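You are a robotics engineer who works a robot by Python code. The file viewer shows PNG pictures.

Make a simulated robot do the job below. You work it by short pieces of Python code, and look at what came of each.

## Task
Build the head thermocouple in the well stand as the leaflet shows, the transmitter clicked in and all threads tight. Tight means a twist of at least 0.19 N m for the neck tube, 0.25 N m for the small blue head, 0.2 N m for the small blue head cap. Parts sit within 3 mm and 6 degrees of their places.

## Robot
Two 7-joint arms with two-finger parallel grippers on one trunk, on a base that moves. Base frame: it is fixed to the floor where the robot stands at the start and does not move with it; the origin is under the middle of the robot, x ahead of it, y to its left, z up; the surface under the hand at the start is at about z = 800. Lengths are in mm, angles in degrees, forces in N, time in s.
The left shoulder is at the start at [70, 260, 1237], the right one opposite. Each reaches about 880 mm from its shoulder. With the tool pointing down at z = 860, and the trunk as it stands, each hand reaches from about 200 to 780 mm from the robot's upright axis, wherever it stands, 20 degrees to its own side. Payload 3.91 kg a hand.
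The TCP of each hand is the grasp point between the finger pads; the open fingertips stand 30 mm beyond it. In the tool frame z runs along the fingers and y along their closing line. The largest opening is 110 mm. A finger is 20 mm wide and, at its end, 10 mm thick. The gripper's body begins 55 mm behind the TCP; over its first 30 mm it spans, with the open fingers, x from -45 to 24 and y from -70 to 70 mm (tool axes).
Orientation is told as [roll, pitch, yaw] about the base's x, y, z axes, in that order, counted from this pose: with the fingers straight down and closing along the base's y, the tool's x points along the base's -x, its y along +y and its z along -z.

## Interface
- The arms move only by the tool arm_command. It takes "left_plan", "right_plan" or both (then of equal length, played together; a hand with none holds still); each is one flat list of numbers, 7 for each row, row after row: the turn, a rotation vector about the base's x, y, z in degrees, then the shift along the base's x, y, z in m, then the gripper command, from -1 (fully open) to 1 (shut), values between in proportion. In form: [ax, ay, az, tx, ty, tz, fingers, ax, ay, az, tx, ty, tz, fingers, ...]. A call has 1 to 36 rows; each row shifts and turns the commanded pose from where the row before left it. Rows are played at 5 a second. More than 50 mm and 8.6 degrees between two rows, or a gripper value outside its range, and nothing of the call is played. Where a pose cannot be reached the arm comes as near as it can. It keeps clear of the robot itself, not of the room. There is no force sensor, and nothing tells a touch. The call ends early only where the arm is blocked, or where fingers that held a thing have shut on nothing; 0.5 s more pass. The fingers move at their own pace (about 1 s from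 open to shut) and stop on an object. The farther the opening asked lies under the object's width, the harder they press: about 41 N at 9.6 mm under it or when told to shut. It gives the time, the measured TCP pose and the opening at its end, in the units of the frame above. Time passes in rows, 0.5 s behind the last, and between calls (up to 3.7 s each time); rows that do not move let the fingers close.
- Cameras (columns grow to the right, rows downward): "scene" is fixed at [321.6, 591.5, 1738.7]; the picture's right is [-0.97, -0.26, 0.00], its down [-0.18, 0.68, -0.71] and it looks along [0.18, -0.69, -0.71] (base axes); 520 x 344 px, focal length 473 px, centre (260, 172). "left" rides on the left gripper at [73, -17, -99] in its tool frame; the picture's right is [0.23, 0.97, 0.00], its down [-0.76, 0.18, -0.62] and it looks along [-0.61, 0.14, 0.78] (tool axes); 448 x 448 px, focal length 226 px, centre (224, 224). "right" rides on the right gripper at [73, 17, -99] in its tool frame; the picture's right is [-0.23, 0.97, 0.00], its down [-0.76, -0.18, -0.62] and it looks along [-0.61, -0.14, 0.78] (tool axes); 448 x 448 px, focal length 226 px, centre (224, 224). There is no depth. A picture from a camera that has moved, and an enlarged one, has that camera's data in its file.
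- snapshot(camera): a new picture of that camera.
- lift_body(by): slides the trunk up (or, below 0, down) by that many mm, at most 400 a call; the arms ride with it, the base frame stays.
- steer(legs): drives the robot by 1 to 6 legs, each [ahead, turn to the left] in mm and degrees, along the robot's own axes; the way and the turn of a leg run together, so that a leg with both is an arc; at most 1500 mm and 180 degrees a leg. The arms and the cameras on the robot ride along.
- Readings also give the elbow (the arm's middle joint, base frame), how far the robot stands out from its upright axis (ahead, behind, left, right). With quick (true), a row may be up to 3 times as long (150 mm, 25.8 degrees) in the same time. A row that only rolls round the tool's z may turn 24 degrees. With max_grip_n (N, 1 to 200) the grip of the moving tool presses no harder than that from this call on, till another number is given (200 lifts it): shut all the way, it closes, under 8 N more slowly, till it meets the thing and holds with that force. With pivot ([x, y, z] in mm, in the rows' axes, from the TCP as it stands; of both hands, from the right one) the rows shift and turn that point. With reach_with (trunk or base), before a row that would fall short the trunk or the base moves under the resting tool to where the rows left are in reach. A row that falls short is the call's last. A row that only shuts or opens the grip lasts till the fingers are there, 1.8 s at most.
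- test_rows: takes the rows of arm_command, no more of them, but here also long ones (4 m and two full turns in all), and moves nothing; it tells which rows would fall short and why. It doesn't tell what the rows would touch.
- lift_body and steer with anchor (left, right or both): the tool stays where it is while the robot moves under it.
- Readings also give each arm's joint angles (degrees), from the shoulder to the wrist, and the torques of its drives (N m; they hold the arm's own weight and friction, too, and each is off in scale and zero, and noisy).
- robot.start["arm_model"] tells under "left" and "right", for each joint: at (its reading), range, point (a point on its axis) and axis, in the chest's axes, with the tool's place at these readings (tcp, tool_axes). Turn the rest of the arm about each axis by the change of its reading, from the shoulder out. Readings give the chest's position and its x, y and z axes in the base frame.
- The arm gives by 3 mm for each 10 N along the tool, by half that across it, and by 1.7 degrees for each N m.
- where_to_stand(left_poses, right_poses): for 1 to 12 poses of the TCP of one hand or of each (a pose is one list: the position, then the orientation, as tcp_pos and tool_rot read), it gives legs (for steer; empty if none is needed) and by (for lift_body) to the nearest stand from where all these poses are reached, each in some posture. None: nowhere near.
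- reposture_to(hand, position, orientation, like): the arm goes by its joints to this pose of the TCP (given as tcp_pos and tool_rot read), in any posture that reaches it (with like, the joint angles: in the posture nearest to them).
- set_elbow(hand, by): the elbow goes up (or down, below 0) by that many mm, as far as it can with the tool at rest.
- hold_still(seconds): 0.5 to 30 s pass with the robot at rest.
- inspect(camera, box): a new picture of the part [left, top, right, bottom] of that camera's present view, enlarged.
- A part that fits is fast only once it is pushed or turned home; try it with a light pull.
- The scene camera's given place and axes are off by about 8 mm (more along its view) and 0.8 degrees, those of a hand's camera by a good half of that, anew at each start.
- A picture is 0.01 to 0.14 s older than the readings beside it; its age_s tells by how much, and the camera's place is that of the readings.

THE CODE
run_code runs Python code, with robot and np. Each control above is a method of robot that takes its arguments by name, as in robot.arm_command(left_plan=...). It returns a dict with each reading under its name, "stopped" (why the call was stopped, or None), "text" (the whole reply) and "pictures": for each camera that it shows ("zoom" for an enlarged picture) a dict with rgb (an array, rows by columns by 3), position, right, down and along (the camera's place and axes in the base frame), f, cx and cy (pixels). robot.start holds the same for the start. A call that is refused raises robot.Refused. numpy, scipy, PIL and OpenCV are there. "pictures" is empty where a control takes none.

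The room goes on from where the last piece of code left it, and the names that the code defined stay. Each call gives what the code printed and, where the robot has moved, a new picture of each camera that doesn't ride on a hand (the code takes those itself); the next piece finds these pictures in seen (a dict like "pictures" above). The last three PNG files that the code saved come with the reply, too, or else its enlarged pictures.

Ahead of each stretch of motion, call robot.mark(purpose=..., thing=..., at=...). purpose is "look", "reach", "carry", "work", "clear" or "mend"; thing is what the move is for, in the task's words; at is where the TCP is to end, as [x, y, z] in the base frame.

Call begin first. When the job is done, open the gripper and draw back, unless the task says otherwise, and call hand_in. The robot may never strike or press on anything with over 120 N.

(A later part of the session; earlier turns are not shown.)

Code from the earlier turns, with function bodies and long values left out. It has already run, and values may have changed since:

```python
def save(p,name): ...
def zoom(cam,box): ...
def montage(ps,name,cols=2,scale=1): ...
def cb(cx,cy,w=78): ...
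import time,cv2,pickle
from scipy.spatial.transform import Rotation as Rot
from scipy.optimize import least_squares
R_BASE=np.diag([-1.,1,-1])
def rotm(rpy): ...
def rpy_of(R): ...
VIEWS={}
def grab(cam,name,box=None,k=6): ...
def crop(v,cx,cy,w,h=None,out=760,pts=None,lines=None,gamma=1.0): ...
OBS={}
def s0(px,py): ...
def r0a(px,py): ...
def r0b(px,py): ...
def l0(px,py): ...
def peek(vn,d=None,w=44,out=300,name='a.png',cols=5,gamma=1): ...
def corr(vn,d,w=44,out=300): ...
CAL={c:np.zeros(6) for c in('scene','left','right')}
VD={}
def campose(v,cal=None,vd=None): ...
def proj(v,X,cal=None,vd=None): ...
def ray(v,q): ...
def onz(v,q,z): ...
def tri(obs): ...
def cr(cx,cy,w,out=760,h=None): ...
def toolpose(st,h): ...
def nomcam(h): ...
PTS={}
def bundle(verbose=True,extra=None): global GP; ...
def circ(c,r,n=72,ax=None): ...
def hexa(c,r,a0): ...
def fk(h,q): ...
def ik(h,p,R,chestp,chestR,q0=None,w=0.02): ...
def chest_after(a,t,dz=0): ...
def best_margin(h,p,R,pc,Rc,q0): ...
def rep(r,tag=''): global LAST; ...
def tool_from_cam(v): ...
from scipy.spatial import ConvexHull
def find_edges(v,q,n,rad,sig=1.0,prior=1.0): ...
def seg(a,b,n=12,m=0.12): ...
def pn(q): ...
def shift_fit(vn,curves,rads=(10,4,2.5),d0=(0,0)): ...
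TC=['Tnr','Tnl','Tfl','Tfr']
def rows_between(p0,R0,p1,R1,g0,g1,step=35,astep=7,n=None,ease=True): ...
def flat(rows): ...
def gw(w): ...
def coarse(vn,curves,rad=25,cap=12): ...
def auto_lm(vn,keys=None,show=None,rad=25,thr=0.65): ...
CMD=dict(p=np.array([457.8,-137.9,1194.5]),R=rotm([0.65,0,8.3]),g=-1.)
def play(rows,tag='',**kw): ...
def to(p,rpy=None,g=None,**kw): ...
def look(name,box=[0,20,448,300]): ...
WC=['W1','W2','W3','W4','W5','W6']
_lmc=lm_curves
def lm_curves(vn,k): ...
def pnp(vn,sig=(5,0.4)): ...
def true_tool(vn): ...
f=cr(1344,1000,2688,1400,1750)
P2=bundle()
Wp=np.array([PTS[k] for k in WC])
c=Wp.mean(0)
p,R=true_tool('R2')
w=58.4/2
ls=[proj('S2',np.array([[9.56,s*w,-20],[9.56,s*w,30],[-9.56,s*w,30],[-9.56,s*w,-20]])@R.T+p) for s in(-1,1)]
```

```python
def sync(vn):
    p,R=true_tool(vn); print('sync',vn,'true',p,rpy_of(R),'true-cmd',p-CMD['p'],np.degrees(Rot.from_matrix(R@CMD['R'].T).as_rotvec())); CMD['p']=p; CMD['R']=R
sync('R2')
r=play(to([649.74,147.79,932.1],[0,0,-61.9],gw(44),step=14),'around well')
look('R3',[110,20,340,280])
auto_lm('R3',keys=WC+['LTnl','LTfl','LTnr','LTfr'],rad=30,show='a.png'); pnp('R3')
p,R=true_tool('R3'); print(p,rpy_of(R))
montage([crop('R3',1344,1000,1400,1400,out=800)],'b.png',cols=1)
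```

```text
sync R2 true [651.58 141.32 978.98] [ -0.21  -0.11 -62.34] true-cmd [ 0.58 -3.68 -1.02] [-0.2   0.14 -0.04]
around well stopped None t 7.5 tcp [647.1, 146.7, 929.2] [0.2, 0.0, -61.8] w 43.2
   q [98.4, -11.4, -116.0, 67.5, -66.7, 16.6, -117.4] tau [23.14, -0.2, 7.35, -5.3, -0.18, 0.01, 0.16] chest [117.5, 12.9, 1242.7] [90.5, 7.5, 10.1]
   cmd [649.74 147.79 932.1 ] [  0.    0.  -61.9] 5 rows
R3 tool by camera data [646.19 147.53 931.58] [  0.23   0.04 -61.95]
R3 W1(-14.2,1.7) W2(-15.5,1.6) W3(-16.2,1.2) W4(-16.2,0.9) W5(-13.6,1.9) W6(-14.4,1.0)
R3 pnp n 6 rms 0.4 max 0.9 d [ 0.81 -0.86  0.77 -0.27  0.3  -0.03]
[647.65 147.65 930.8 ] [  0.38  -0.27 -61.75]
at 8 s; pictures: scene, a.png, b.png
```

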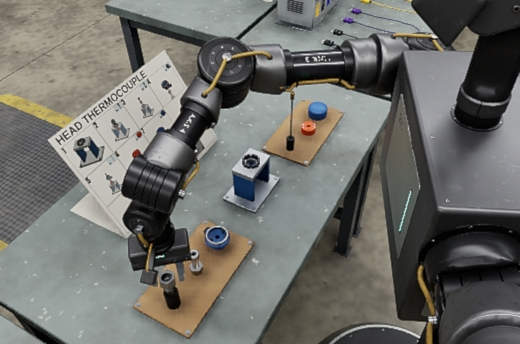

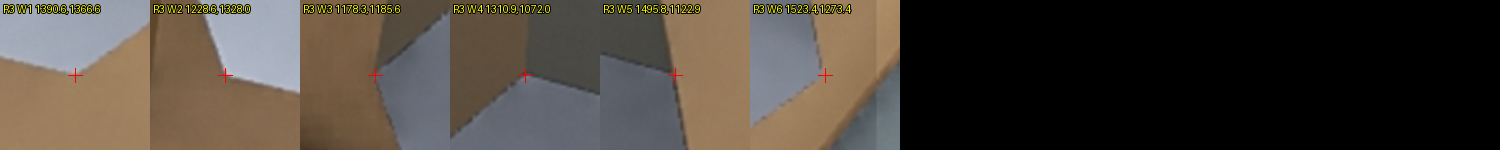

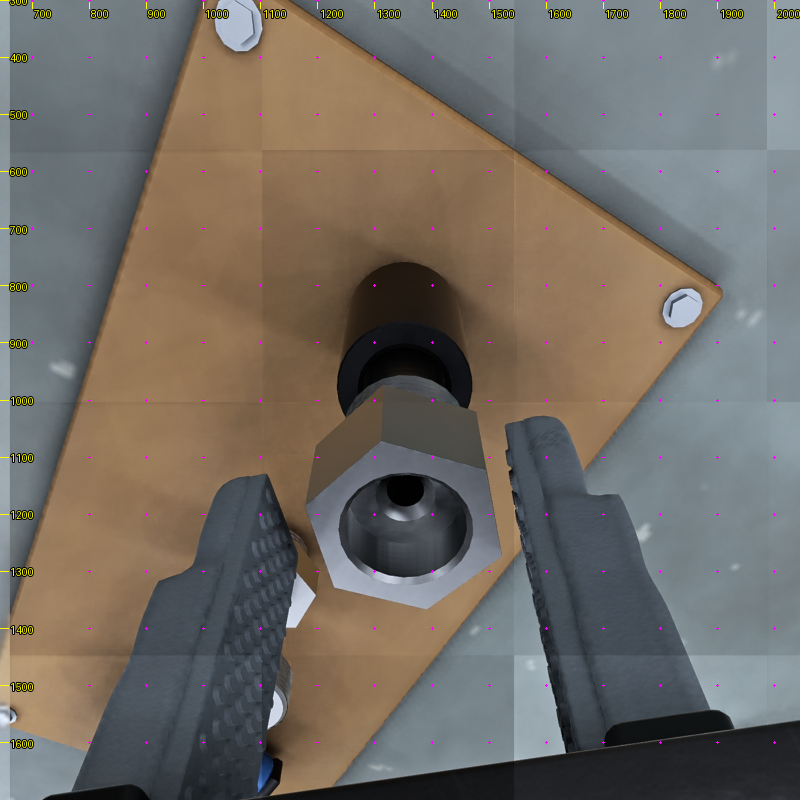

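```python
def shift_fit(vn,curves,rads=(10,4,2.5),d0=(0,0)):
    q=np.concatenate(curves); n=np.concatenate([pn(c) for c in curves]); d=np.array(d0,float); e=0.
    A=np.c_[n,np.ones(len(n))*(len(curves)==1)]
    for rad in rads:
        o,g=find_edges(vn,q+d+e*n,n,rad); ok=g>2.5
        if ok.sum()<6: return d,0
        s=least_squares(lambda x:np.r_[A[ok]@x-o[ok],0.3*(x[2]+e)],[0,0,0],loss='cauchy',f_scale=max(0.5,rad/4)); d=d+s.x[:2]; e+=s.x[2]
    inl=ok&(np.abs(A@s.x-o)<1.2); i=np.cumsum([0]+[len(c) for c in curves])
    return d,min(inl[a:b].mean() for a,b in zip(i[:-1],i[1:]))
LB=['LTnl','LTfl','LTnr','LTfr']
def loc(vn,keys,rad=30,show=None):
    OBS.pop(vn,None); VD.pop(vn,None)
    auto_lm(vn,keys=keys,rad=rad); pnp(vn); OBS.pop(vn); auto_lm(vn,keys=keys,rad=7,show=show); pnp(vn)
    p,R=true_tool(vn); a,b=tool_from_cam(vn); print(vn,'TRUE',p,rpy_of(R),'true-camdata',p-a,rpy_of(R)-rpy_of(b))
look('R3b',[90,20,340,280])
loc('R2',WC+LB); loc('R3',WC+LB); loc('R3b',WC+LB,show='a.png')
```

```text
R3b tool by camera data [646.19 147.53 931.58] [  0.23   0.04 -61.95]
R2 W1(-7.4,2.5) W2(-7.8,2.8) W3(-8.5,2.9) W4(-8.9,2.7) W5(-8.4,2.8) W6(-7.2,1.9) LTnr(-3.4,3.3) LTfr(-2.0,2.7)
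R2 pnp n 8 rms 0.23 max 0.5 d [ 1.04 -0.24  0.31  0.06 -0.04  0.1 ]
R2 W1(0.0,-0.2) W2(0.1,0.0) W3(-0.1,0.3) W4(-0.2,0.1) W5(-0.3,0.3) W6(0.5,-0.7) LTfl(0.6,-0.6) LTnr(-0.2,-0.1) LTfr(0.3,0.1)
R2 pnp n 9 rms 0.28 max 0.7 d [ 1.07 -0.36  0.46  0.03 -0.06  0.11]
R2 TRUE [651.66 140.95 978.5 ] [ -0.18   0.06 -62.35] true-camdata [ 0.9   0.29 -0.62] [ 0.03  0.02 -0.12]
R3 W1(-14.2,1.7) W2(-15.5,1.6) W3(-16.2,1.2) W4(-16.3,0.9) W5(-13.6,1.9) W6(-14.4,0.9) LTfl(-7.6,0.3) LTnr(-8.1,1.1)
R3 pnp n 8 rms 0.53 max 1.4 d [ 1.51 -0.17  0.65  0.01  0.   -0.05]
R3 W1(-0.3,-0.3) W2(-0.4,-0.1) W3(-0.3,0.5) W4(0.0,0.1) W5(1.1,0.7) W6(-0.2,-1.1) LTfl(0.1,-0.1) LTnr(0.0,0.2)
R3 pnp n 8 rms 0.48 max 1.1 d [ 1.51 -0.19  0.67  0.01  0.01 -0.04]
R3 TRUE [647.73 147.67 930.93] [  0.21   0.06 -61.92] true-camdata [ 1.54  0.15 -0.65] [-0.02  0.01  0.04]
R3b W1(-14.1,1.7) W2(-15.4,1.6) W3(-16.2,1.2) W4(-16.2,0.9) W5(-13.6,1.9) W6(-14.3,1.0) LTfl(-7.7,0.4) LTnr(-8.5,1.2)
R3b pnp n 8 rms 0.52 max 1.4 d [ 1.47 -0.16  0.66  0.02  0.02 -0.06]
R3b W1(-0.3,-0.3) W2(-0.3,-0.1) W3(-0.2,0.4) W4(-0.0,0.1) W5(1.1,0.7) W6(-0.3,-1.1) LTfl(0.3,-0.2) LTnr(0.1,0.3)
R3b pnp n 8 rms 0.48 max 1.1 d [ 1.48 -0.18  0.7   0.01  0.02 -0.05]
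R3b TRUE [647.72 147.65 930.9 ] [  0.22   0.06 -61.91] true-camdata [ 1.53  0.13 -0.67] [-0.01  0.02  0.05]
at 8 s; pictures: a.png
```

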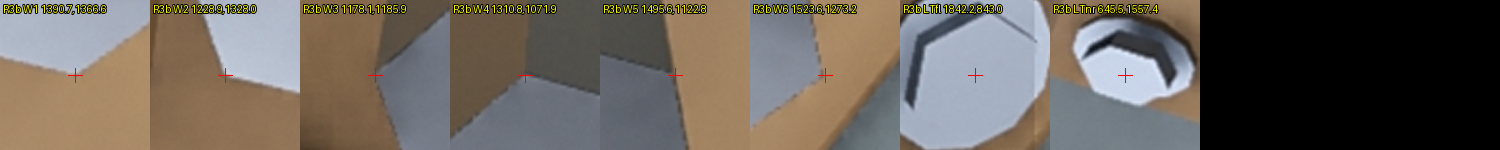

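```python
OBS.pop('R3'); sync('R3b')
rows=to([649.74,147.79,932.0],[0,0,-61.9],gw(36),n=1)+[[0,0,0,0,0,0,1]]
r=play(rows,'grip well')
look('R4',[90,20,340,280]); grab('scene','S4',[130,230,215,330])
def fit_model(model,x0,rads=(12,5,2.5,2),sig=None,gmin=2.5,verbose=True):
    """model(x)-> list of (view, Nx3 curve)"""
    x=np.array(x0,float); xi=x.copy(); sig=np.ones(len(x))*50 if sig is None else np.array(sig,float)
    for rad in rads:
        T=[];N=[];OK=[]
        for vn,c in model(x):
            q=proj(vn,c); n=pn(q); o,g=find_edges(vn,q,n,max(1.5,rad*(0.4 if VIEWS[vn]['cam']=='scene' else 1))); T.append(q+o[:,None]*n); N.append(n); OK.append(g>gmin)
        cnt=[len(t) for t in T]; T=np.concatenate(T);N=np.concatenate(N);OK=np.concatenate(OK)
        def res(x): return np.r_[(((np.concatenate([proj(vn,c) for vn,c in model(x)])-T)*N).sum(1))*OK,(x-xi)/sig]
        nE=len(T); fs=max(0.5,rad/4)
        def res2(x):
            r=res(x); e=r[:nE]; r[:nE]=np.sign(e)*fs*np.sqrt(np.log1p((e/fs)**2)); return r
        x=least_squares(res2,x).x
    e=res(x)[:nE]; inl=OK&(np.abs(e)<1.2); i=np.cumsum([0]+cnt)
    if verbose: print('fit',x,'inl',np.array([inl[a:b].mean() for a,b in zip(i[:-1],i[1:])]).round(1))
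    return x
def toolview(vn):
    v=VIEWS[vn]; t=dict(VIEWS['tool_right']); t['rgb']=v['rgb']; t['name']=vn+'t'
    t['position']=R_BASE@t['position']; t['R']=R_BASE@t['R']; VIEWS[vn+'t']=t; return vn+'t'   # hand frame H: base axes at rpy=0, origin TCP
def place(P,x): return Rot.from_euler('zxy',[x[5],x[3],x[4]],degrees=True).apply(P)+x[:3]
def arc(r,z,a0=0,a1=360,n=40,c=(0,0)):
    t=np.radians(np.linspace(a0,a1,n)); return np.stack([c[0]+r*np.cos(t),c[1]+r*np.sin(t),z+0*t],1)
def hexsegs(r,z,idx=range(6),a0=0):
    H=hexa([0,0,z],r,a0); return [seg(H[i],H[i+1]) for i in idx]
tv=toolview('R4')
well_model=lambda x:[(tv,place(s,x)) for s in hexsegs(18.1,0)]
xw=fit_model(well_model,[0,0,-19,0,0,0],sig=[50,50,50,.1,.1,50])
montage([crop(tv,1344,1180,560,lines=[proj(a,b) for a,b in well_model(xw)]),crop('S4',1005,1700,330,gamma=0.8)],'a.png')
```

```text
sync R3b true [647.72 147.65 930.9 ] [  0.22   0.06 -61.91] true-cmd [-2.02 -0.14 -1.2 ] [ 0.16 -0.17 -0.01]
grip well stopped None t 8.5 tcp [649.1, 148.3, 932.0] [0.0, 0.1, -61.7] w 31.0
   q [98.5, -11.6, -116.1, 66.8, -66.9, 17.1, -117.9] tau [24.04, -1.62, 7.08, -5.55, -0.3, 0.07, 0.04] chest [117.6, 12.9, 1242.7] [90.5, 7.5, 10.1]
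   cmd [649.74 147.79 932.  ] [  0.    0.  -61.9] 2 rows
R4 tool by camera data [648.64 147.53 932.81] [  0.05  -0.02 -61.81]
fit [  0.81  -0.59 -19.56   0.06   0.01  -0.1 ] inl [1.  0.4 1.  1.  0.8 1. ]
at 9 s; pictures: scene, a.png
```

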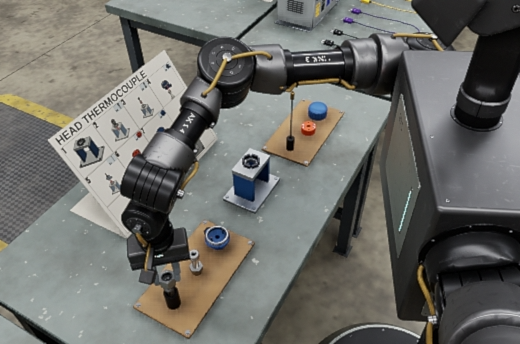

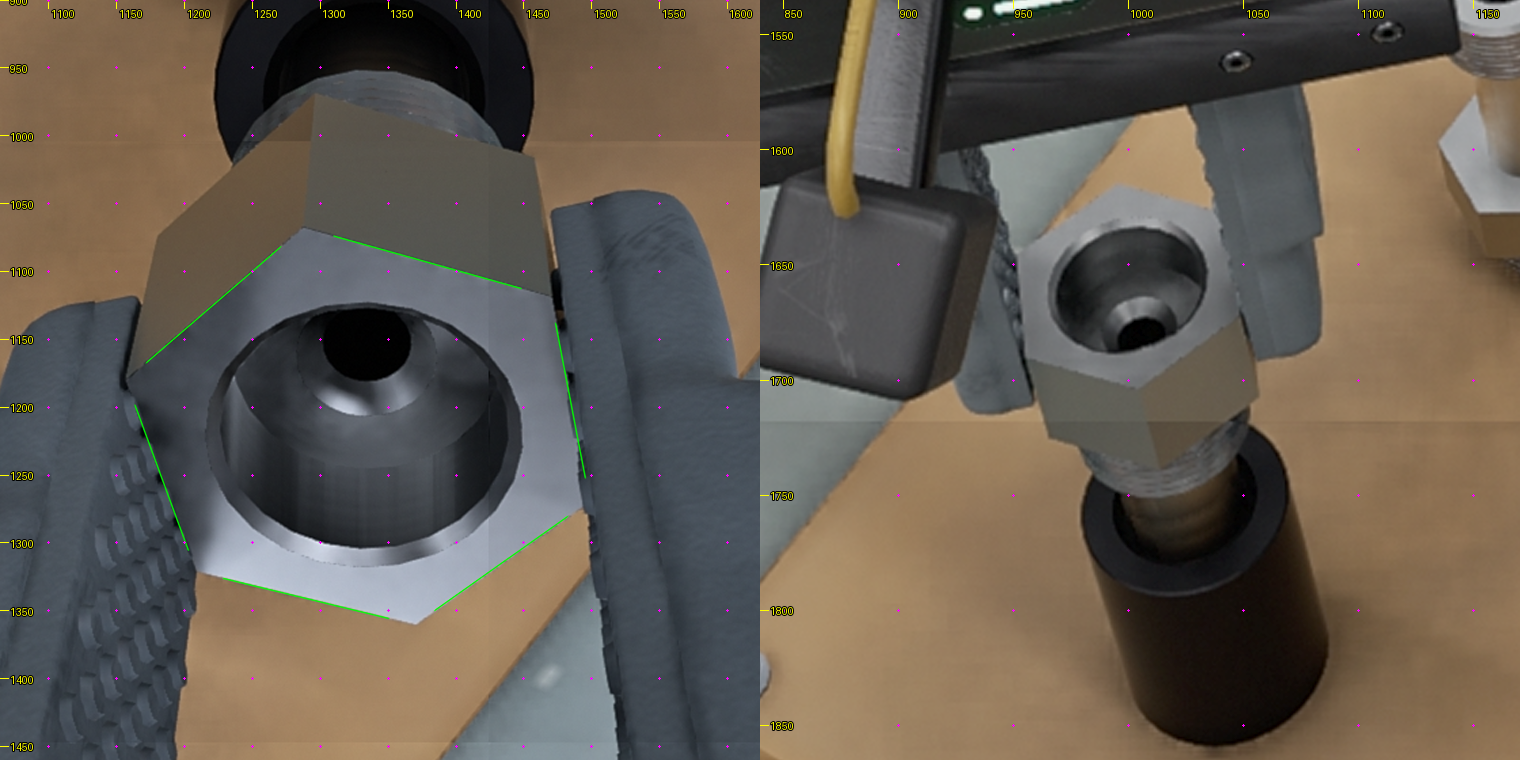

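```python
def path_rows(wps,speed=32,astep=7,rnd=25,acc=11):
    """wps: list of (pos, yaw or rpy or None, grip or None); smooth path from CMD with rounded corners"""
    P=[np.r_[CMD['p'],rpy_of(CMD['R']),CMD['g']]]
    for p,o,g in wps:
        o=P[-1][3:6].copy() if o is None else (np.array([0,0,o],float) if np.isscalar(o) else np.array(o,float))
        P.append(np.r_[p,o,P[-1][6] if g is None else g])
    P=np.array(P)
    if 'yaw0' in CMD: 
        k=360*np.round((CMD['yaw0']-P[0,5])/360); P[0,5]+=k
        for i,(p,o,g) in enumerate(wps):
            if o is None: P[i+1,5]=P[i,5]
        del CMD['yaw0']
    D=np.diff(P,axis=0); L=np.r_[0,np.cumsum(np.maximum(np.linalg.norm(D[:,:3],axis=1),np.linalg.norm(D[:,3:6],axis=1)*speed/astep)+1e-6)]
    s=np.linspace(0,L[-1],int(L[-1]*2)+3); Q=np.stack([np.interp(s,L,P[:,i]) for i in range(7)],1)
    k=min(int(rnd*2),len(Q)-1)
    if k>0:
        E=np.vstack([2*Q[0]-Q[k:0:-1],Q,2*Q[-1]-Q[-2:-k-2:-1]]); ker=np.ones(2*k+1)/(2*k+1)
        Q=np.stack([np.convolve(E[:,i],ker,'valid') for i in range(7)],1)
    n=1
    while True:
        i=np.arange(n); w=np.minimum(speed,acc*np.minimum(i+.7,n-i-.4))
        if w.sum()>=L[-1]: break
        n+=1
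    t=np.r_[0,np.cumsum(w)]/w.sum()*L[-1]; W=np.stack([np.interp(t,s,Q[:,i]) for i in range(7)],1)
    return [list(np.degrees(Rot.from_matrix(rotm(b[3:6])@rotm(a[3:6]).T).as_rotvec()))+list((b[:3]-a[:3])/1000)+[float(np.clip(b[6],-1,1))] for a,b in zip(W[:-1],W[1:])]
def stand():
    T=np.array([PTS[k] for k in TC]); d=T[1]+T[2]-T[0]-T[3]; return T.mean(0),np.degrees(np.arctan2(d[1],d[0]))-90
P2=bundle(False); SC,SY=stand(); print(SC,SY)
p0=CMD['p']
rows=path_rows([([p0[0],p0[1],1030],None,None),([p0[0]-12,p0[1]-60,1056],None,None),([SC[0],SC[1],1056],SY-60,None),([SC[0],SC[1],1044],None,None)],rnd=20)
print(len(rows),robot.test_rows(right_plan=flat(rows))['text'])
robot.mark(purpose='carry',thing='thermowell',at=[float(SC[0]),float(SC[1]),943])
r=play(rows,'well over stand')
look('R5',[90,20,360,280]); grab('scene','S5',[200,60,310,220])
loc('R5',TC,rad=30)
tv=toolview('R5'); xw=fit_model(well_model,xw,sig=[50,50,50,.1,.1,50])
montage([crop('R5',1344,1050,1000,pts=list(OBS['R5'].values())),crop('S5',1505,850,440,gamma=0.8)],'a.png')
```

```text
[ 577.65 -225.71  902.22] -13.850408244835918
19 every row is in reach
well over stand stopped None t 13.4 tcp [576.2, -225.5, 1043.6] [-0.1, 0.0, -74.0] w 31.0
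   q [123.8, 47.1, -120.9, 130.9, -71.6, 12.7, -106.1] tau [16.6, -7.51, 8.16, -4.96, -0.16, -0.04, 0.08] chest [116.6, 11.1, 1241.9] [90.5, 7.5, 10.1]
   cmd [ 577.65 -225.71 1044.  ] [  0.     0.   -73.85] 19 rows
R5 tool by camera data [ 575.85 -225.55 1044.27] [ -0.29  -0.06 -74.09]
R5 Tnr(-3.3,-2.3) Tnl(-4.1,-3.2) Tfl(-4.8,-3.3)
R5 pnp n 3 rms 0.11 max 0.2 d [ 0.18  1.05 -0.03  0.12  0.08  0.08]
R5 Tnr(0.0,0.2) Tnl(0.1,-0.1) Tfl(-0.3,-0.1)
R5 pnp n 3 rms 0.13 max 0.2 d [ 0.2   1.09 -0.03  0.12  0.08  0.08]
R5 TRUE [ 576.25 -226.16 1044.81] [ -0.15   0.03 -74.11] true-camdata [ 0.4  -0.61  0.54] [ 0.14  0.09 -0.02]
fit [  0.77  -0.51 -19.45   0.12   0.02   0.07] inl [1.  0.5 1.  0.9 0.8 1. ]
at 13 s; pictures: scene, a.png
```

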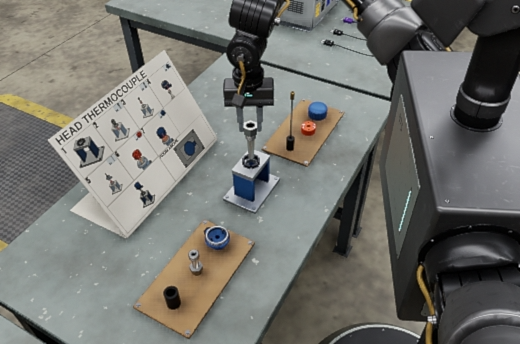

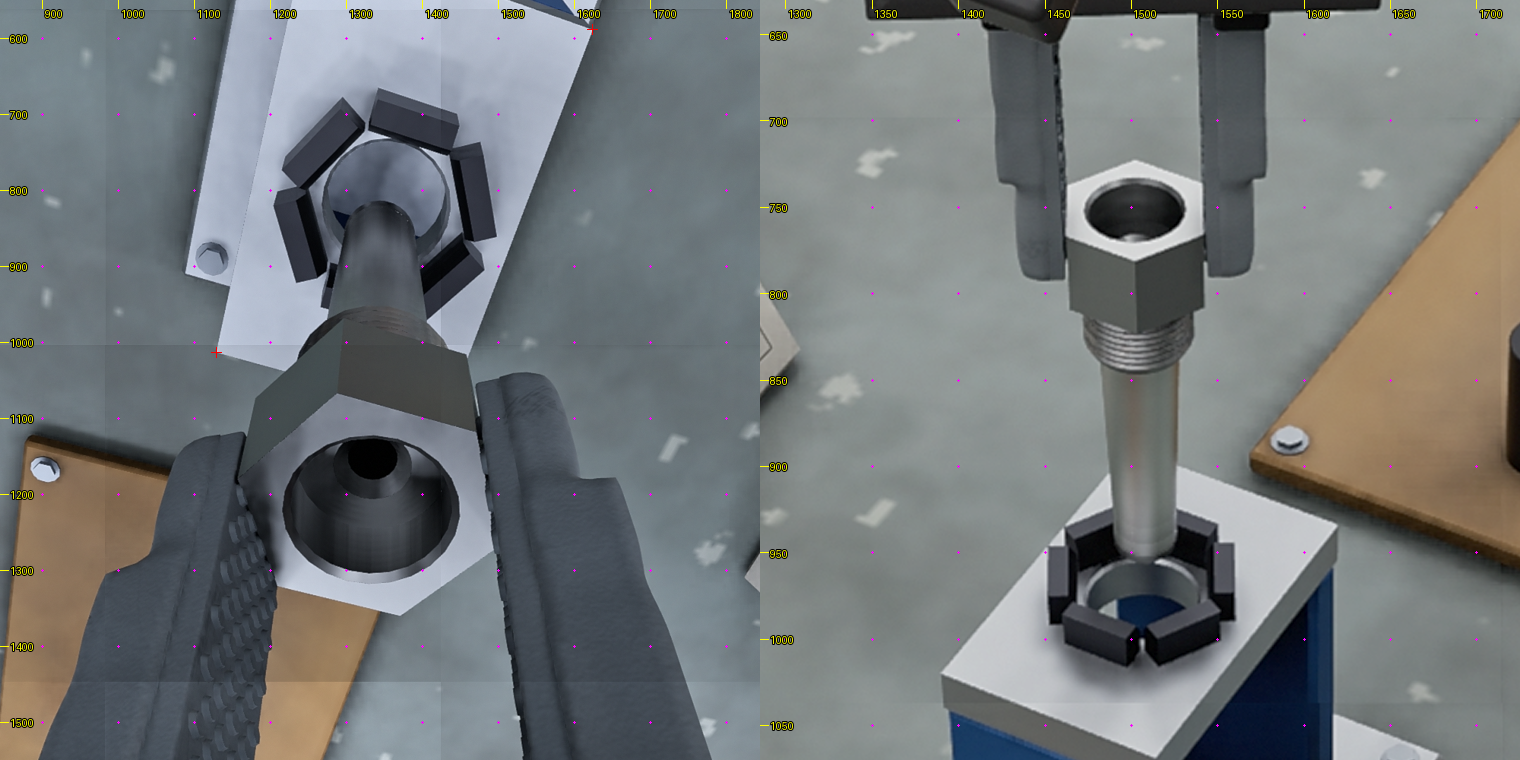

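```python
def locate(vn,keys=None,rad=30,show=None):
    keys=keys or TC+[k for k in PTS if k[:2] in('RT','LT')]
    OBS.pop(vn,None); VD.pop(vn,None)
    import io,contextlib
    with contextlib.redirect_stdout(io.StringIO()):
        auto_lm(vn,keys=keys,rad=rad); pnp(vn,(3,0.1)); OBS.pop(vn); auto_lm(vn,keys=keys,rad=5); pnp(vn,(3,0.1))
    for k in list(OBS[vn]):
        if np.abs(proj(vn,PTS[k])-OBS[vn][k]).max()>2.5: del OBS[vn][k]
    pnp(vn,(3,0.1))
    if show: peek(vn,w=60,out=150,name=show,cols=10)
    p,R=true_tool(vn); a,b=tool_from_cam(vn); print(vn,list(OBS[vn]),'TRUE',p,rpy_of(R),'true-camdata',p-a,rpy_of(R)-rpy_of(b))
locate('R5'); P2=bundle(False); SC,SY=stand(); print(SC,SY,CAL['right'])
def sock(x):
    out=[]
    for vn,idx in(('S1',[0,1,2,3,4,5]),('R1',range(6)),('R5',[0,1,2,3])):
        for i in idx:
            Rz=Rot.from_euler('z',x[4]+30+60*i,degrees=True); out.append((vn,Rz.apply(seg([x[3],-7,0],[x[3],7,0]))+x[:3]))
    return out
xs=fit_model(sock,[SC[0],SC[1],SC[2]+8,22.5,SY],rads=(6,3,2))
p,R=true_tool('R5'); H=R@R_BASE; top=p+H@xw[:3]; print('tool',p,rpy_of(R),'well top',top)
def wm(x):
    return [(vn,place(s,x)) for vn in('R5','S5') for s in hexsegs(x[6],0,[0,2,3,5])+hexsegs(x[6],-x[9],[2,3])+[arc(x[7],-x[8],110,250)]]
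xx=fit_model(wm,[*top,0,0,-74,18.1,7.5,107,22],rads=(10,5,3,2))
montage([crop('R5',1344,1000,800,lines=[proj(a,b) for a,b in wm(xx)+sock(xs) if a=='R5']),crop('S5',1505,870,320,lines=[proj(a,b) for a,b in wm(xx)+sock(xs) if a[0]=='S'])],'a.png')
```

```text
R5 pnp n 4 rms 0.22 max 0.3 d [ 0.68  0.62 -0.15  0.01 -0.02  0.02]
R5 ['Tnr', 'Tnl', 'Tfl', 'RTnl'] TRUE [ 576.52 -225.88 1044.75] [ -0.29  -0.05 -74.12] true-camdata [ 0.67 -0.33  0.48] [ 0.    0.01 -0.03]
[ 577.49 -225.57  902.21] -13.836839871353547 [ 1.3  -2.6   2.72 -0.07 -0.17 -0.16]
fit [ 577.46 -225.64  911.98   23.03  -13.71] inl [1.  1.  1.  1.  1.  1.  1.  0.7 1.  1.  1.  1.  1.  1.  1.  1. ]
tool [ 576.37 -225.75 1044.65] [ -0.29  -0.06 -74.11] well top [ 576.01 -226.67 1025.2 ]
fit [ 575.99 -226.43 1025.57    0.23   -0.07  -74.01   18.09    7.51  104.63   22.16] inl [1.  1.  1.  1.  0.8 1.  1.  1.  1.  1.  1.  0.8 0.8 0.4]
at 13 s; pictures: a.png
```

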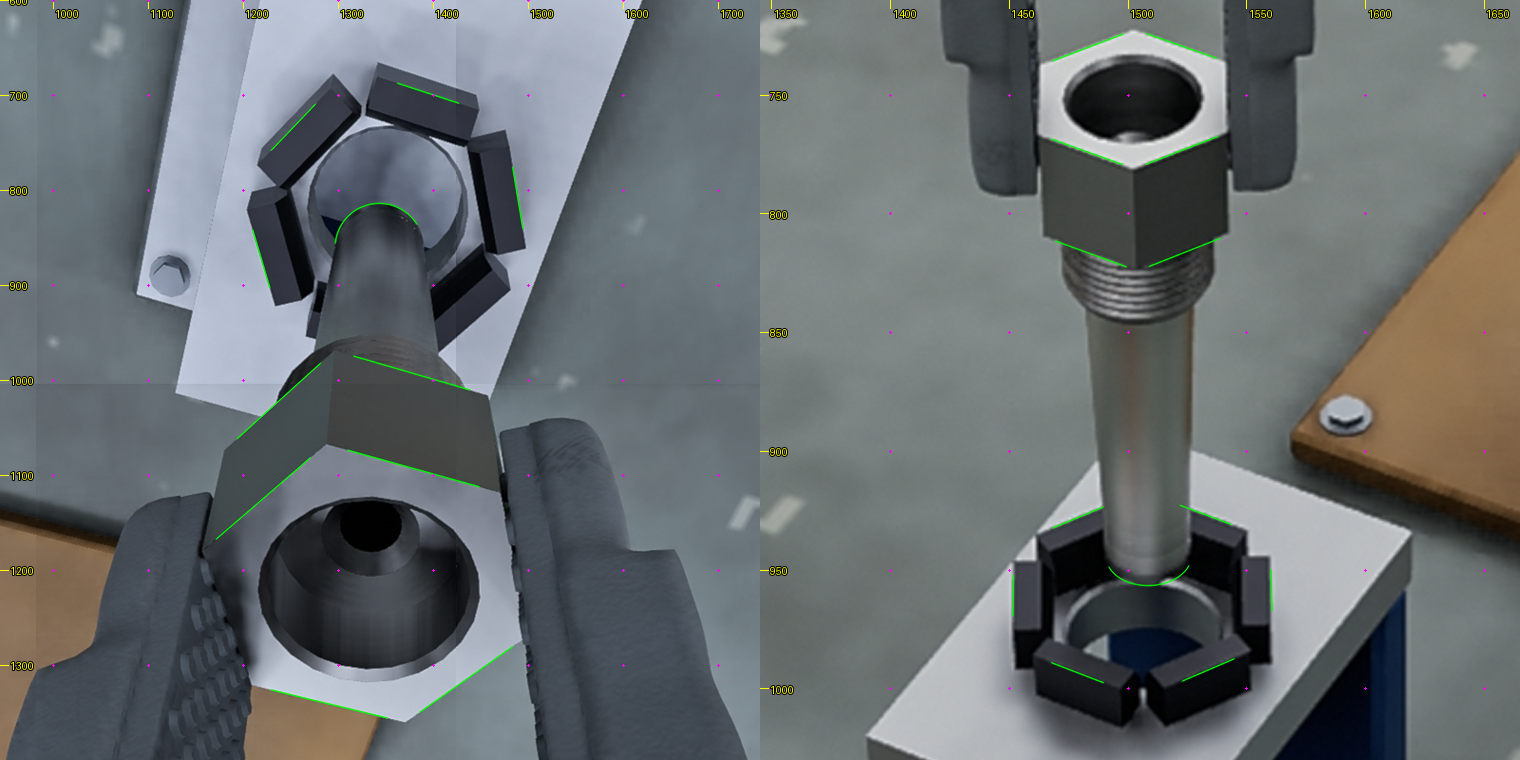

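```python
AX=np.array([577.47,-225.6])
def tcp_for(target,off,rpy): return np.array(target,float)-Rot.from_euler('xyz',rpy,degrees=True).apply(off)
offw=np.array([0.65,-0.5,-19.3])
sync('R5')
o=[0,0,-73.8]
r=play(path_rows([(tcp_for([*AX,944],offw,o),o,None)],speed=22,acc=8),'well lower')
look('R6',[70,20,380,280]); locate('R6')
p,R=true_tool('R6'); print('well top',p+R@R_BASE@offw)
montage([crop('R6',1344,1100,1400,pts=list(OBS['R6'].values()))],'a.png',cols=1)
```

```text
sync R5 true [ 576.37 -225.75 1044.65] [ -0.29  -0.06 -74.11] true-cmd [-1.27 -0.04  0.65] [-0.14  0.26 -0.26]
well lower stopped None t 15.0 tcp [579.3, -224.8, 962.6] [0.2, 0.2, -73.4] w 31.0
   q [112.2, 46.1, -124.6, 128.3, -66.1, -0.3, -108.8] tau [16.73, -5.98, 7.51, -3.34, -0.14, -0.15, 0.13] chest [116.8, 10.8, 1242.1] [90.5, 7.5, 10.1]
   cmd [ 577.77 -224.84  963.3 ] [ -0.    0.  -73.8] 7 rows
R6 tool by camera data [ 579.42 -225.04  963.34] [  0.23   0.07 -73.66]
R6 pnp n 5 rms 0.24 max 0.4 d [-1.46  0.09 -1.14  0.04  0.05 -0.13]
R6 ['Tnl', 'Tfl', 'Tfr', 'RTfl', 'RTnl'] TRUE [ 578.03 -224.42  964.23] [  0.21   0.12 -73.53] true-camdata [-1.39  0.62  0.89] [-0.03  0.05  0.13]
well top [ 577.79 -225.13  944.93]
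at 15 s; pictures: scene, a.png
```

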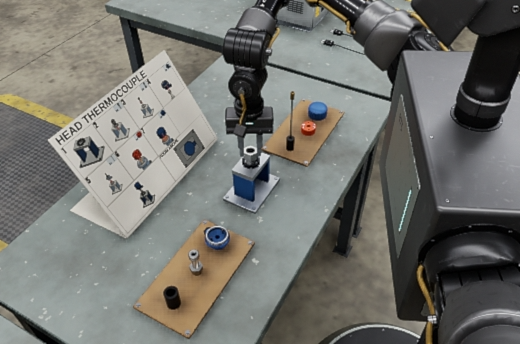

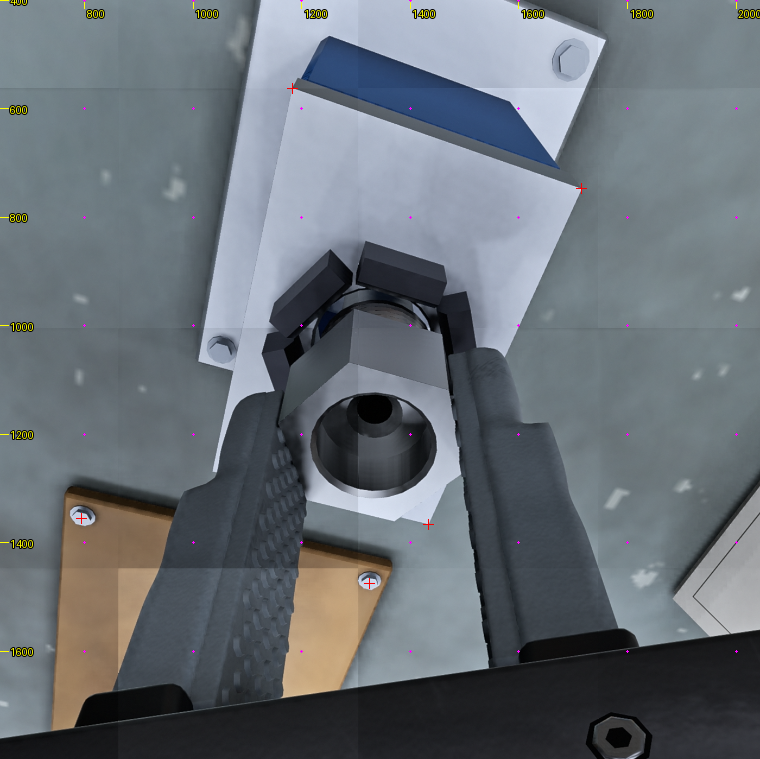

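```python
sync('R6')
r=play(path_rows([(tcp_for([*AX,923.3],offw,o),o,None)],speed=7,acc=4),'well seat')
look('R7',[70,20,380,280]); locate('R7'); grab('scene','S7',[205,110,290,220])
p,R=true_tool('R7'); top=p+R@R_BASE@offw; print('well top',top)
def wm(x,vs=('R7','S7')): return [(vn,place(s,x)) for vn in vs for s in hexsegs(18.1,0,[0,2,3,5])]
xx=fit_model(wm,[*top,0,0,-74],rads=(10,5,3,2))
montage([crop('R7',1344,1150,600,lines=[proj(a,b) for a,b in wm(xx) if a=='R7']),crop('S7',1505,950,240,lines=[proj(a,b) for a,b in wm(xx) if a[0]=='S'])],'a.png')
# neck tube on the tray
def neck_tray(x):
    out=[]
    for vn,a,idx,b in(('S1',120,[0,1,2],(0,360)),('R2',95,[0,1,2],(-90,100))):
        X=np.r_[x[0],x[1],0,0,0,0]
        out+=[(vn,place(s,X)) for s in hexsegs(x[4],x[3],idx,x[2])+hexsegs(x[4],x[5],[1],x[2])+[arc(x[7],x[6],*b),arc(x[8],x[9],a-25,a+25,12)]]
    return out
xn=fit_model(neck_tray,[630,58,15,829,15.5,818,877,10.6,10.5,806],rads=(16,10,5,3,2))
montage([crop('R2',1140,1210,360,lines=[proj(a,b) for a,b in neck_tray(xn) if a=='R2']),crop('S1',1170,1575,200,lines=[proj(a,b) for a,b in neck_tray(xn) if a[0]=='S'])],'b.png')
```

```text
sync R6 true [ 578.03 -224.42  964.23] [  0.21   0.12 -73.53] true-cmd [0.26 0.41 0.93] [ 0.17 -0.16  0.27]
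well seat stopped None t 16.4 tcp [580.1, -224.8, 944.3] [0.0, 0.1, -73.8] w 31.0
   q [109.2, 45.9, -125.0, 127.0, -65.1, -2.7, -109.4] tau [14.2, -5.4, 6.11, -2.98, 0.2, 0.09, 0.09] chest [115.8, 11.7, 1241.8] [90.5, 7.5, 10.0]
   cmd [ 577.77 -224.84  942.6 ] [  0.    0.  -73.8] 5 rows
R7 tool by camera data [ 578.34 -225.04  943.64] [ -0.02  -0.02 -73.97]
R7 pnp n 5 rms 0.22 max 0.4 d [-1.09  0.78 -0.7   0.05  0.03 -0.02]
R7 ['Tnl', 'Tfl', 'Tfr', 'RTfl', 'RTnl'] TRUE [ 577.32 -225.19  944.6 ] [  0.     0.03 -73.94] true-camdata [-1.02 -0.14  0.97] [0.02 0.05 0.03]
well top [ 577.01 -225.94  925.3 ]
fit [ 576.97 -225.93  925.3     0.42   -0.3   -73.94] inl [0.9 1.  1.  1.  0.8 1.  1.  1. ]
fit [627.35  60.68  16.07 832.49  15.67 819.03 880.68  10.73  23.6  834.53] inl [1.  1.  1.  0.9 1.  0.7 1.  1.  1.  0.8 1.  0.6]
at 16 s; pictures: scene, a.png, b.png
```

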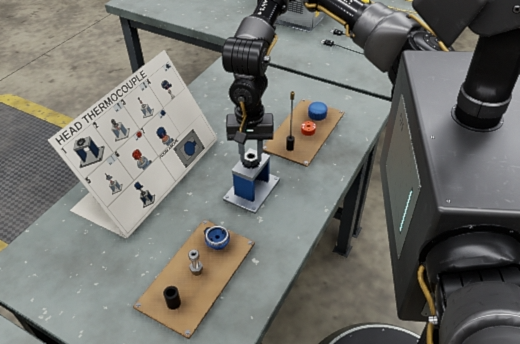

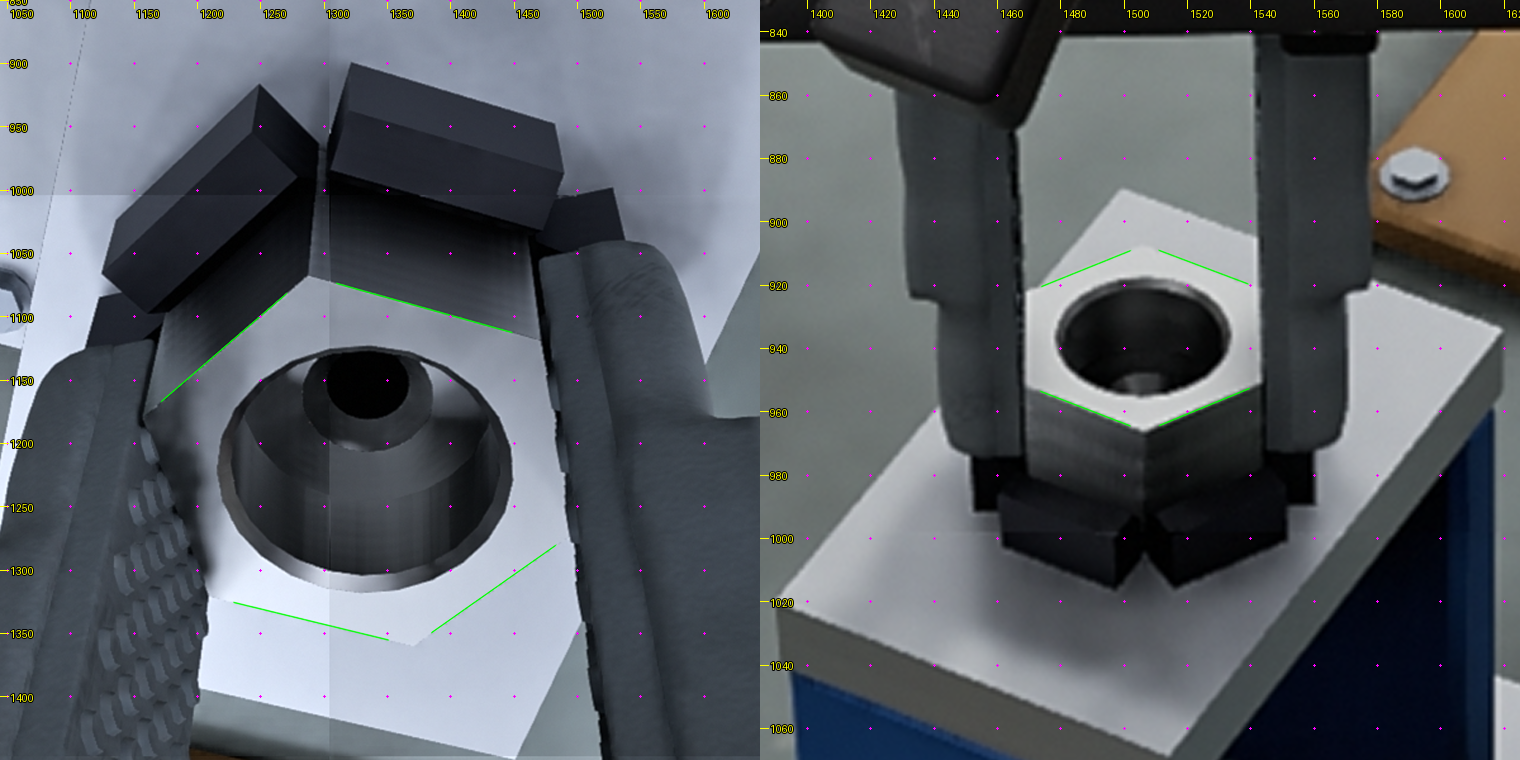

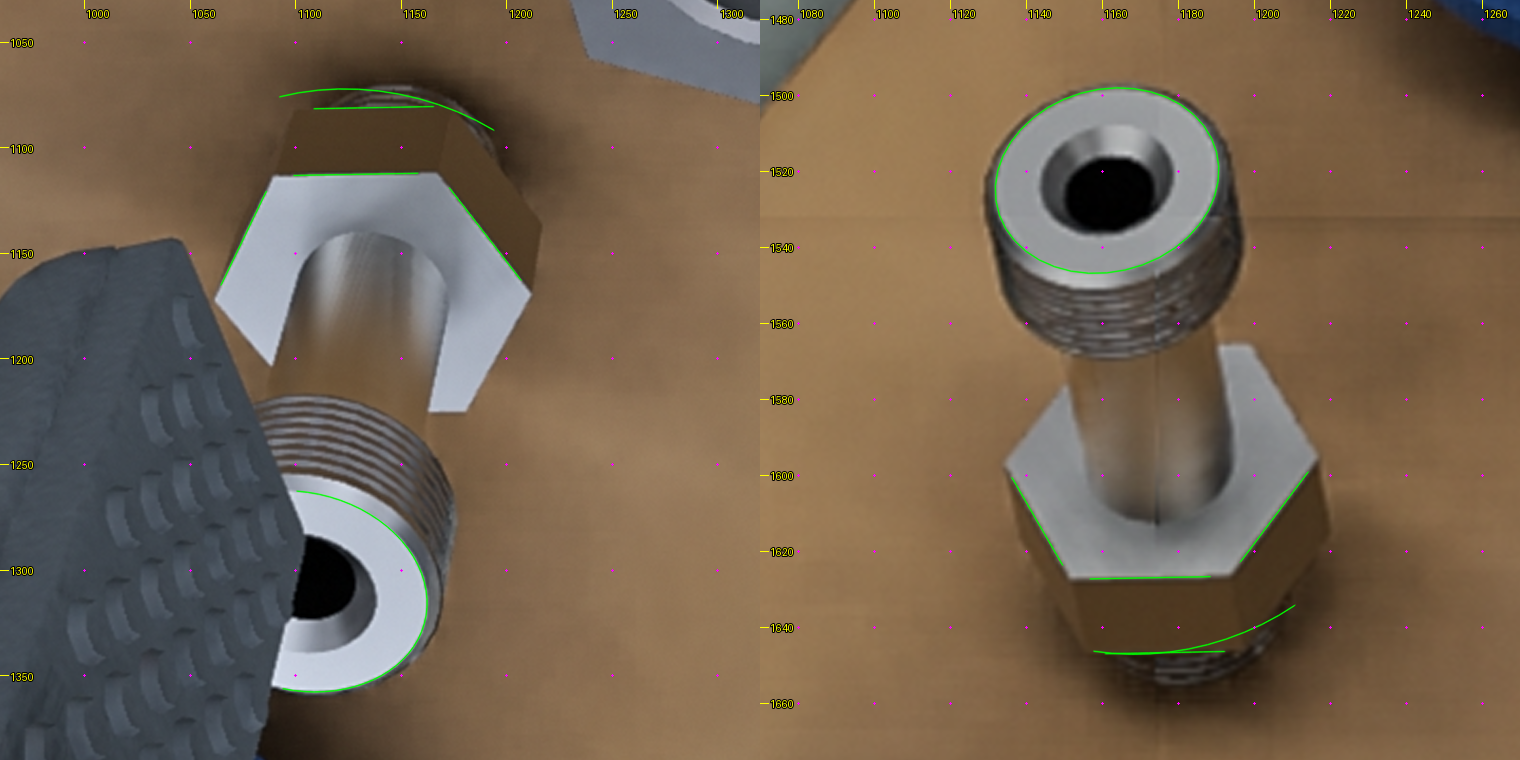

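```python
robot.mark(purpose='work',thing='thermowell',at=[577.8,-224.8,943])
r=play([[0,0,0,0,0,-0.00125,1]]*2,'well press')
look('R8',[70,20,380,280]); locate('R8'); grab('scene','S8',[205,110,290,220])
xx=fit_model(lambda x:wm(x,('R8','S8')),xx,rads=(10,5,3,2))
montage([crop('S8',1505,1050,400)],'a.png',cols=1)
```

```text
well press stopped None t 17.0 tcp [580.1, -224.8, 944.3] [0.0, 0.1, -73.8] w 31.0
   q [109.2, 45.9, -125.0, 126.9, -65.1, -2.7, -109.5] tau [11.42, -5.74, 5.03, -3.1, 0.48, -0.06, 0.02] chest [115.3, 11.7, 1241.8] [90.5, 7.5, 10.0]
   cmd [ 577.77 -224.84  940.1 ] [  0.    0.  -73.8] 2 rows
R8 tool by camera data [ 578.35 -225.07  943.66] [ -0.02  -0.04 -73.97]
R8 pnp n 5 rms 0.2 max 0.4 d [-1.05  0.69 -0.71  0.03  0.01 -0.04]
R8 ['Tnl', 'Tfl', 'Tfr', 'RTfl', 'RTnl'] TRUE [ 577.32 -225.16  944.6 ] [ -0.03  -0.   -73.94] true-camdata [-1.03 -0.09  0.94] [-0.01  0.04  0.03]
fit [ 576.96 -225.92  925.29    0.39   -0.27  -73.94] inl [0.9 1.  1.  1.  0.8 1.  1.  1. ]
at 17 s; pictures: scene, a.png
```

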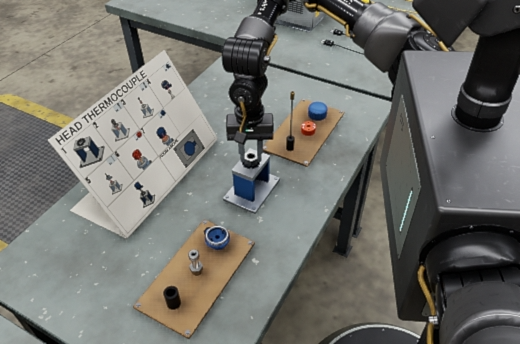

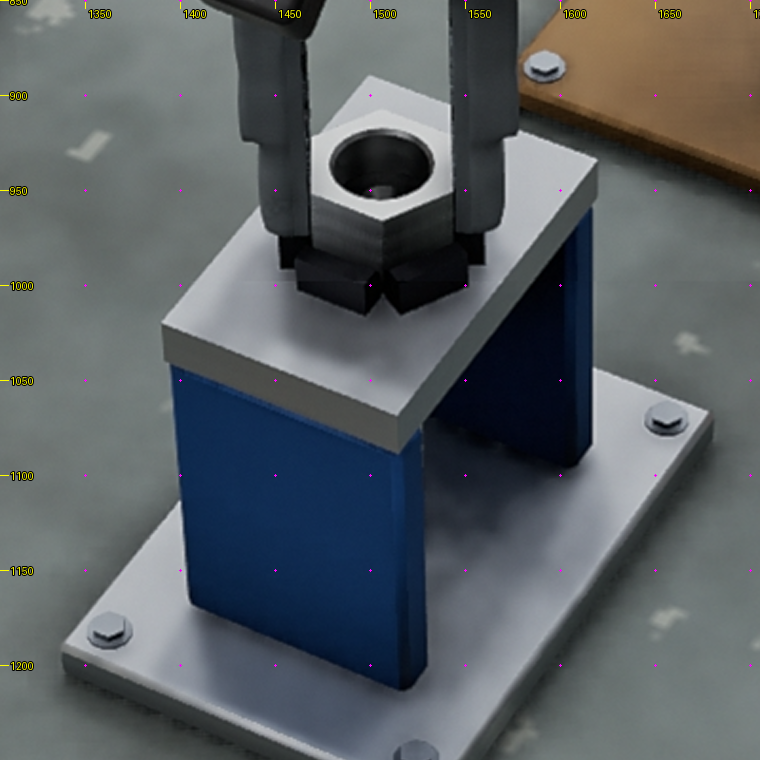

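```python
robot.mark(purpose='clear',thing='thermowell',at=[578,-225,945])
r=play([[0,0,0,0,0,0.004,1],[0,0,0,0,0,0,gw(46)]],'release')
robot.mark(purpose='reach',thing='neck tube',at=[627.4,60.7,851.5])
p0=CMD['p']
rows=path_rows([([p0[0],p0[1],985],None,None),([627.35,60.7,945],-43.9,None),([627.35,60.7,862],None,None)],rnd=22)
r=play(rows,'to neck')
look('R9',[40,20,400,280]); locate('R9',LB+TC); grab('scene','S9',[160,130,290,300])
xx=fit_model(lambda x:[('S9',place(s,x)) for s in hexsegs(18.1,0)],[*AX,924.5,0,0,-73.9],sig=[.2,.2,5,.1,.1,5],rads=(10,5,3,2))
def neck_tray(x):
    out=[]
    for vn,idx,b in(('S1',[0,1,2],(0,360)),('R2',[0,1,2],(-90,100)),('R9',[0,1,2,3],(30,220))):
        X=np.r_[x[0],x[1],0,0,0,0]
        out+=[(vn,place(s,X)) for s in hexsegs(x[4],x[3],idx,x[2])+hexsegs(x[4],x[5],[1,2] if vn=='R9' else [1],x[2])+[arc(x[7],x[6],*b)]]
    return out
xn=fit_model(neck_tray,xn[:8],rads=(8,5,3,2))
montage([crop('R9',1344,1300,800,lines=[proj(a,b) for a,b in neck_tray(xn) if a=='R9']),crop('S9',1505,950,200)],'b.png')
```

```text
release stopped None t 17.9 tcp [578.8, -224.3, 943.2] [0.1, 0.1, -73.8] w 45.3
   q [109.2, 45.8, -124.9, 127.0, -65.1, -2.7, -109.4] tau [13.64, -4.71, 5.74, -2.3, -0.31, 0.35, 0.18] chest [117.4, 12.6, 1241.3] [90.5, 7.5, 10.1]
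   cmd [ 577.77 -224.84  944.1 ] [  0.    0.  -73.8] 2 rows
to neck stopped None t 22.0 tcp [628.5, 61.1, 860.6] [0.1, -0.1, -43.8] w 46.1
   q [94.9, 0.1, -122.3, 86.0, -58.0, 5.8, -129.7] tau [21.88, -1.07, 7.11, -4.41, -0.11, -0.08, 0.19] chest [117.4, 12.7, 1241.5] [90.5, 7.5, 10.1]
   cmd [627.35  60.7  862.  ] [  0.    0.  -43.9] 16 rows
R9 tool by camera data [628.47  60.21 862.23] [  0.08  -0.12 -43.93]
R9 pnp n 1 rms 0.01 max 0.0 d [-0.86 -0.56 -0.65  0.   -0.    0.  ]
R9 ['LTnr'] TRUE [627.28  60.44 862.38] [  0.07  -0.11 -43.93] true-camdata [-1.19  0.23  0.16] [-0.  0. -0.]
fit [ 577.33 -225.63  923.83   -0.01   -0.    -73.88] inl [0.8 0.9 1.  1.  1.  1. ]
fit [627.43  60.1   15.91 831.79  15.68 818.04 880.07  10.69] inl [1.  1.  1.  1.  1.  1.  1.  1.  0.8 1.  1.  1.  1.  1.  1.  0.9 0.9]
at 22 s; pictures: scene, b.png
```

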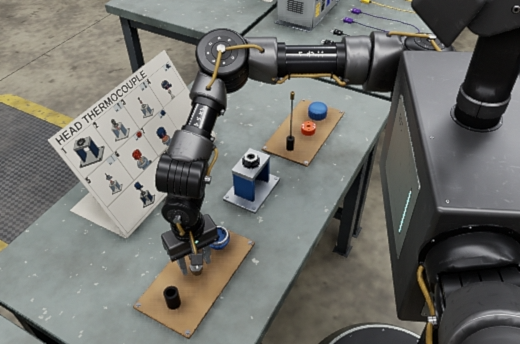

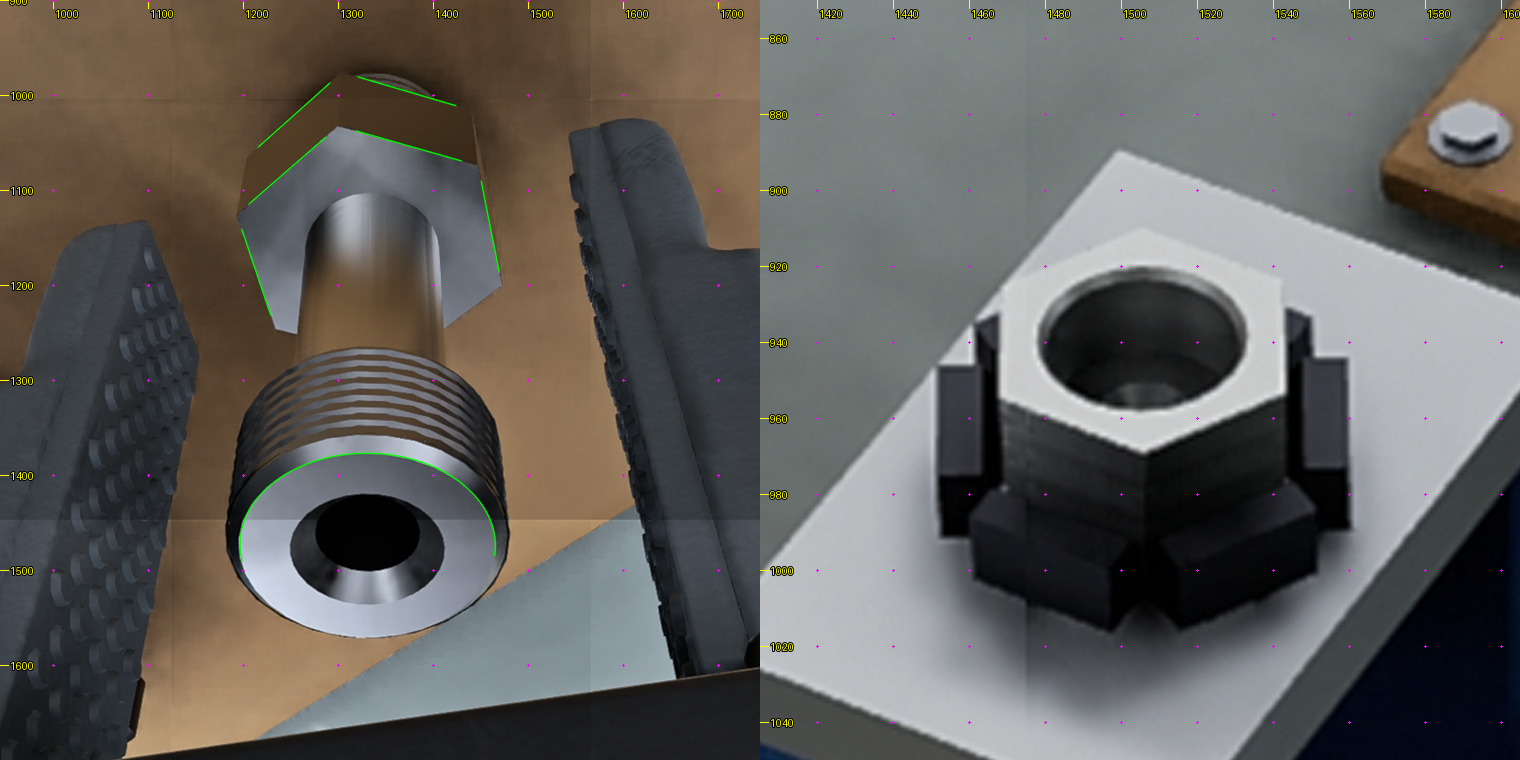

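```python
sync('R9')
rows=path_rows([([xn[0],xn[1],851.0],xn[2]-60,gw(36))],speed=7,acc=5)+[[0,0,0,0,0,0,1]]
r=play(rows,'grip neck',max_grip_n=18)
look('R10',[150,130,290,280]); tv=toolview('R10')
def neck_m(x,vn,a=180):
    # origin: underside of the hexagon; a: azimuth of the camera in the part's frame
    near=[i for i in range(6) if abs((60*i+30-a+180)%360-180)<55]
    return [(vn,place(s,x)) for s in hexsegs(15.68,13.8,near)+hexsegs(15.68,0,near)+[arc(10.69,62.05,a-95,a+95),arc(6.4,62.05,a-120,a+120)]]
xh=fit_model(lambda x:neck_m(x,tv,167),[0,0,-33,0,0,0])
montage([crop(tv,1344,1350,760,lines=[proj(a,b) for a,b in neck_m(xh,tv,167)])],'a.png',cols=1)
```

```text
sync R9 true [627.28  60.44 862.38] [  0.07  -0.11 -43.93] true-cmd [-0.07 -0.26  0.38] [-0.03 -0.13 -0.03]
grip neck stopped None t 23.7 tcp [627.6, 60.3, 848.9] [0.3, 0.1, -43.9] w 26.7
   q [93.6, 0.0, -123.0, 85.1, -57.1, 4.8, -130.3] tau [22.94, -1.92, 7.05, -3.75, -0.41, -0.07, 0.16] chest [117.6, 12.7, 1241.5] [90.5, 7.5, 10.1]
   cmd [627.43  60.1  851.  ] [ -0.     0.   -44.09] 4 rows
R10 tool by camera data [626.24  60.3  850.11] [  0.23  -0.06 -43.88]
fit [ -0.39  -0.45 -31.17  -0.09  -0.26  -0.09] inl [1.  1.  0.8 0.8 0.9 1. ]
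at 24 s; pictures: scene, a.png
```

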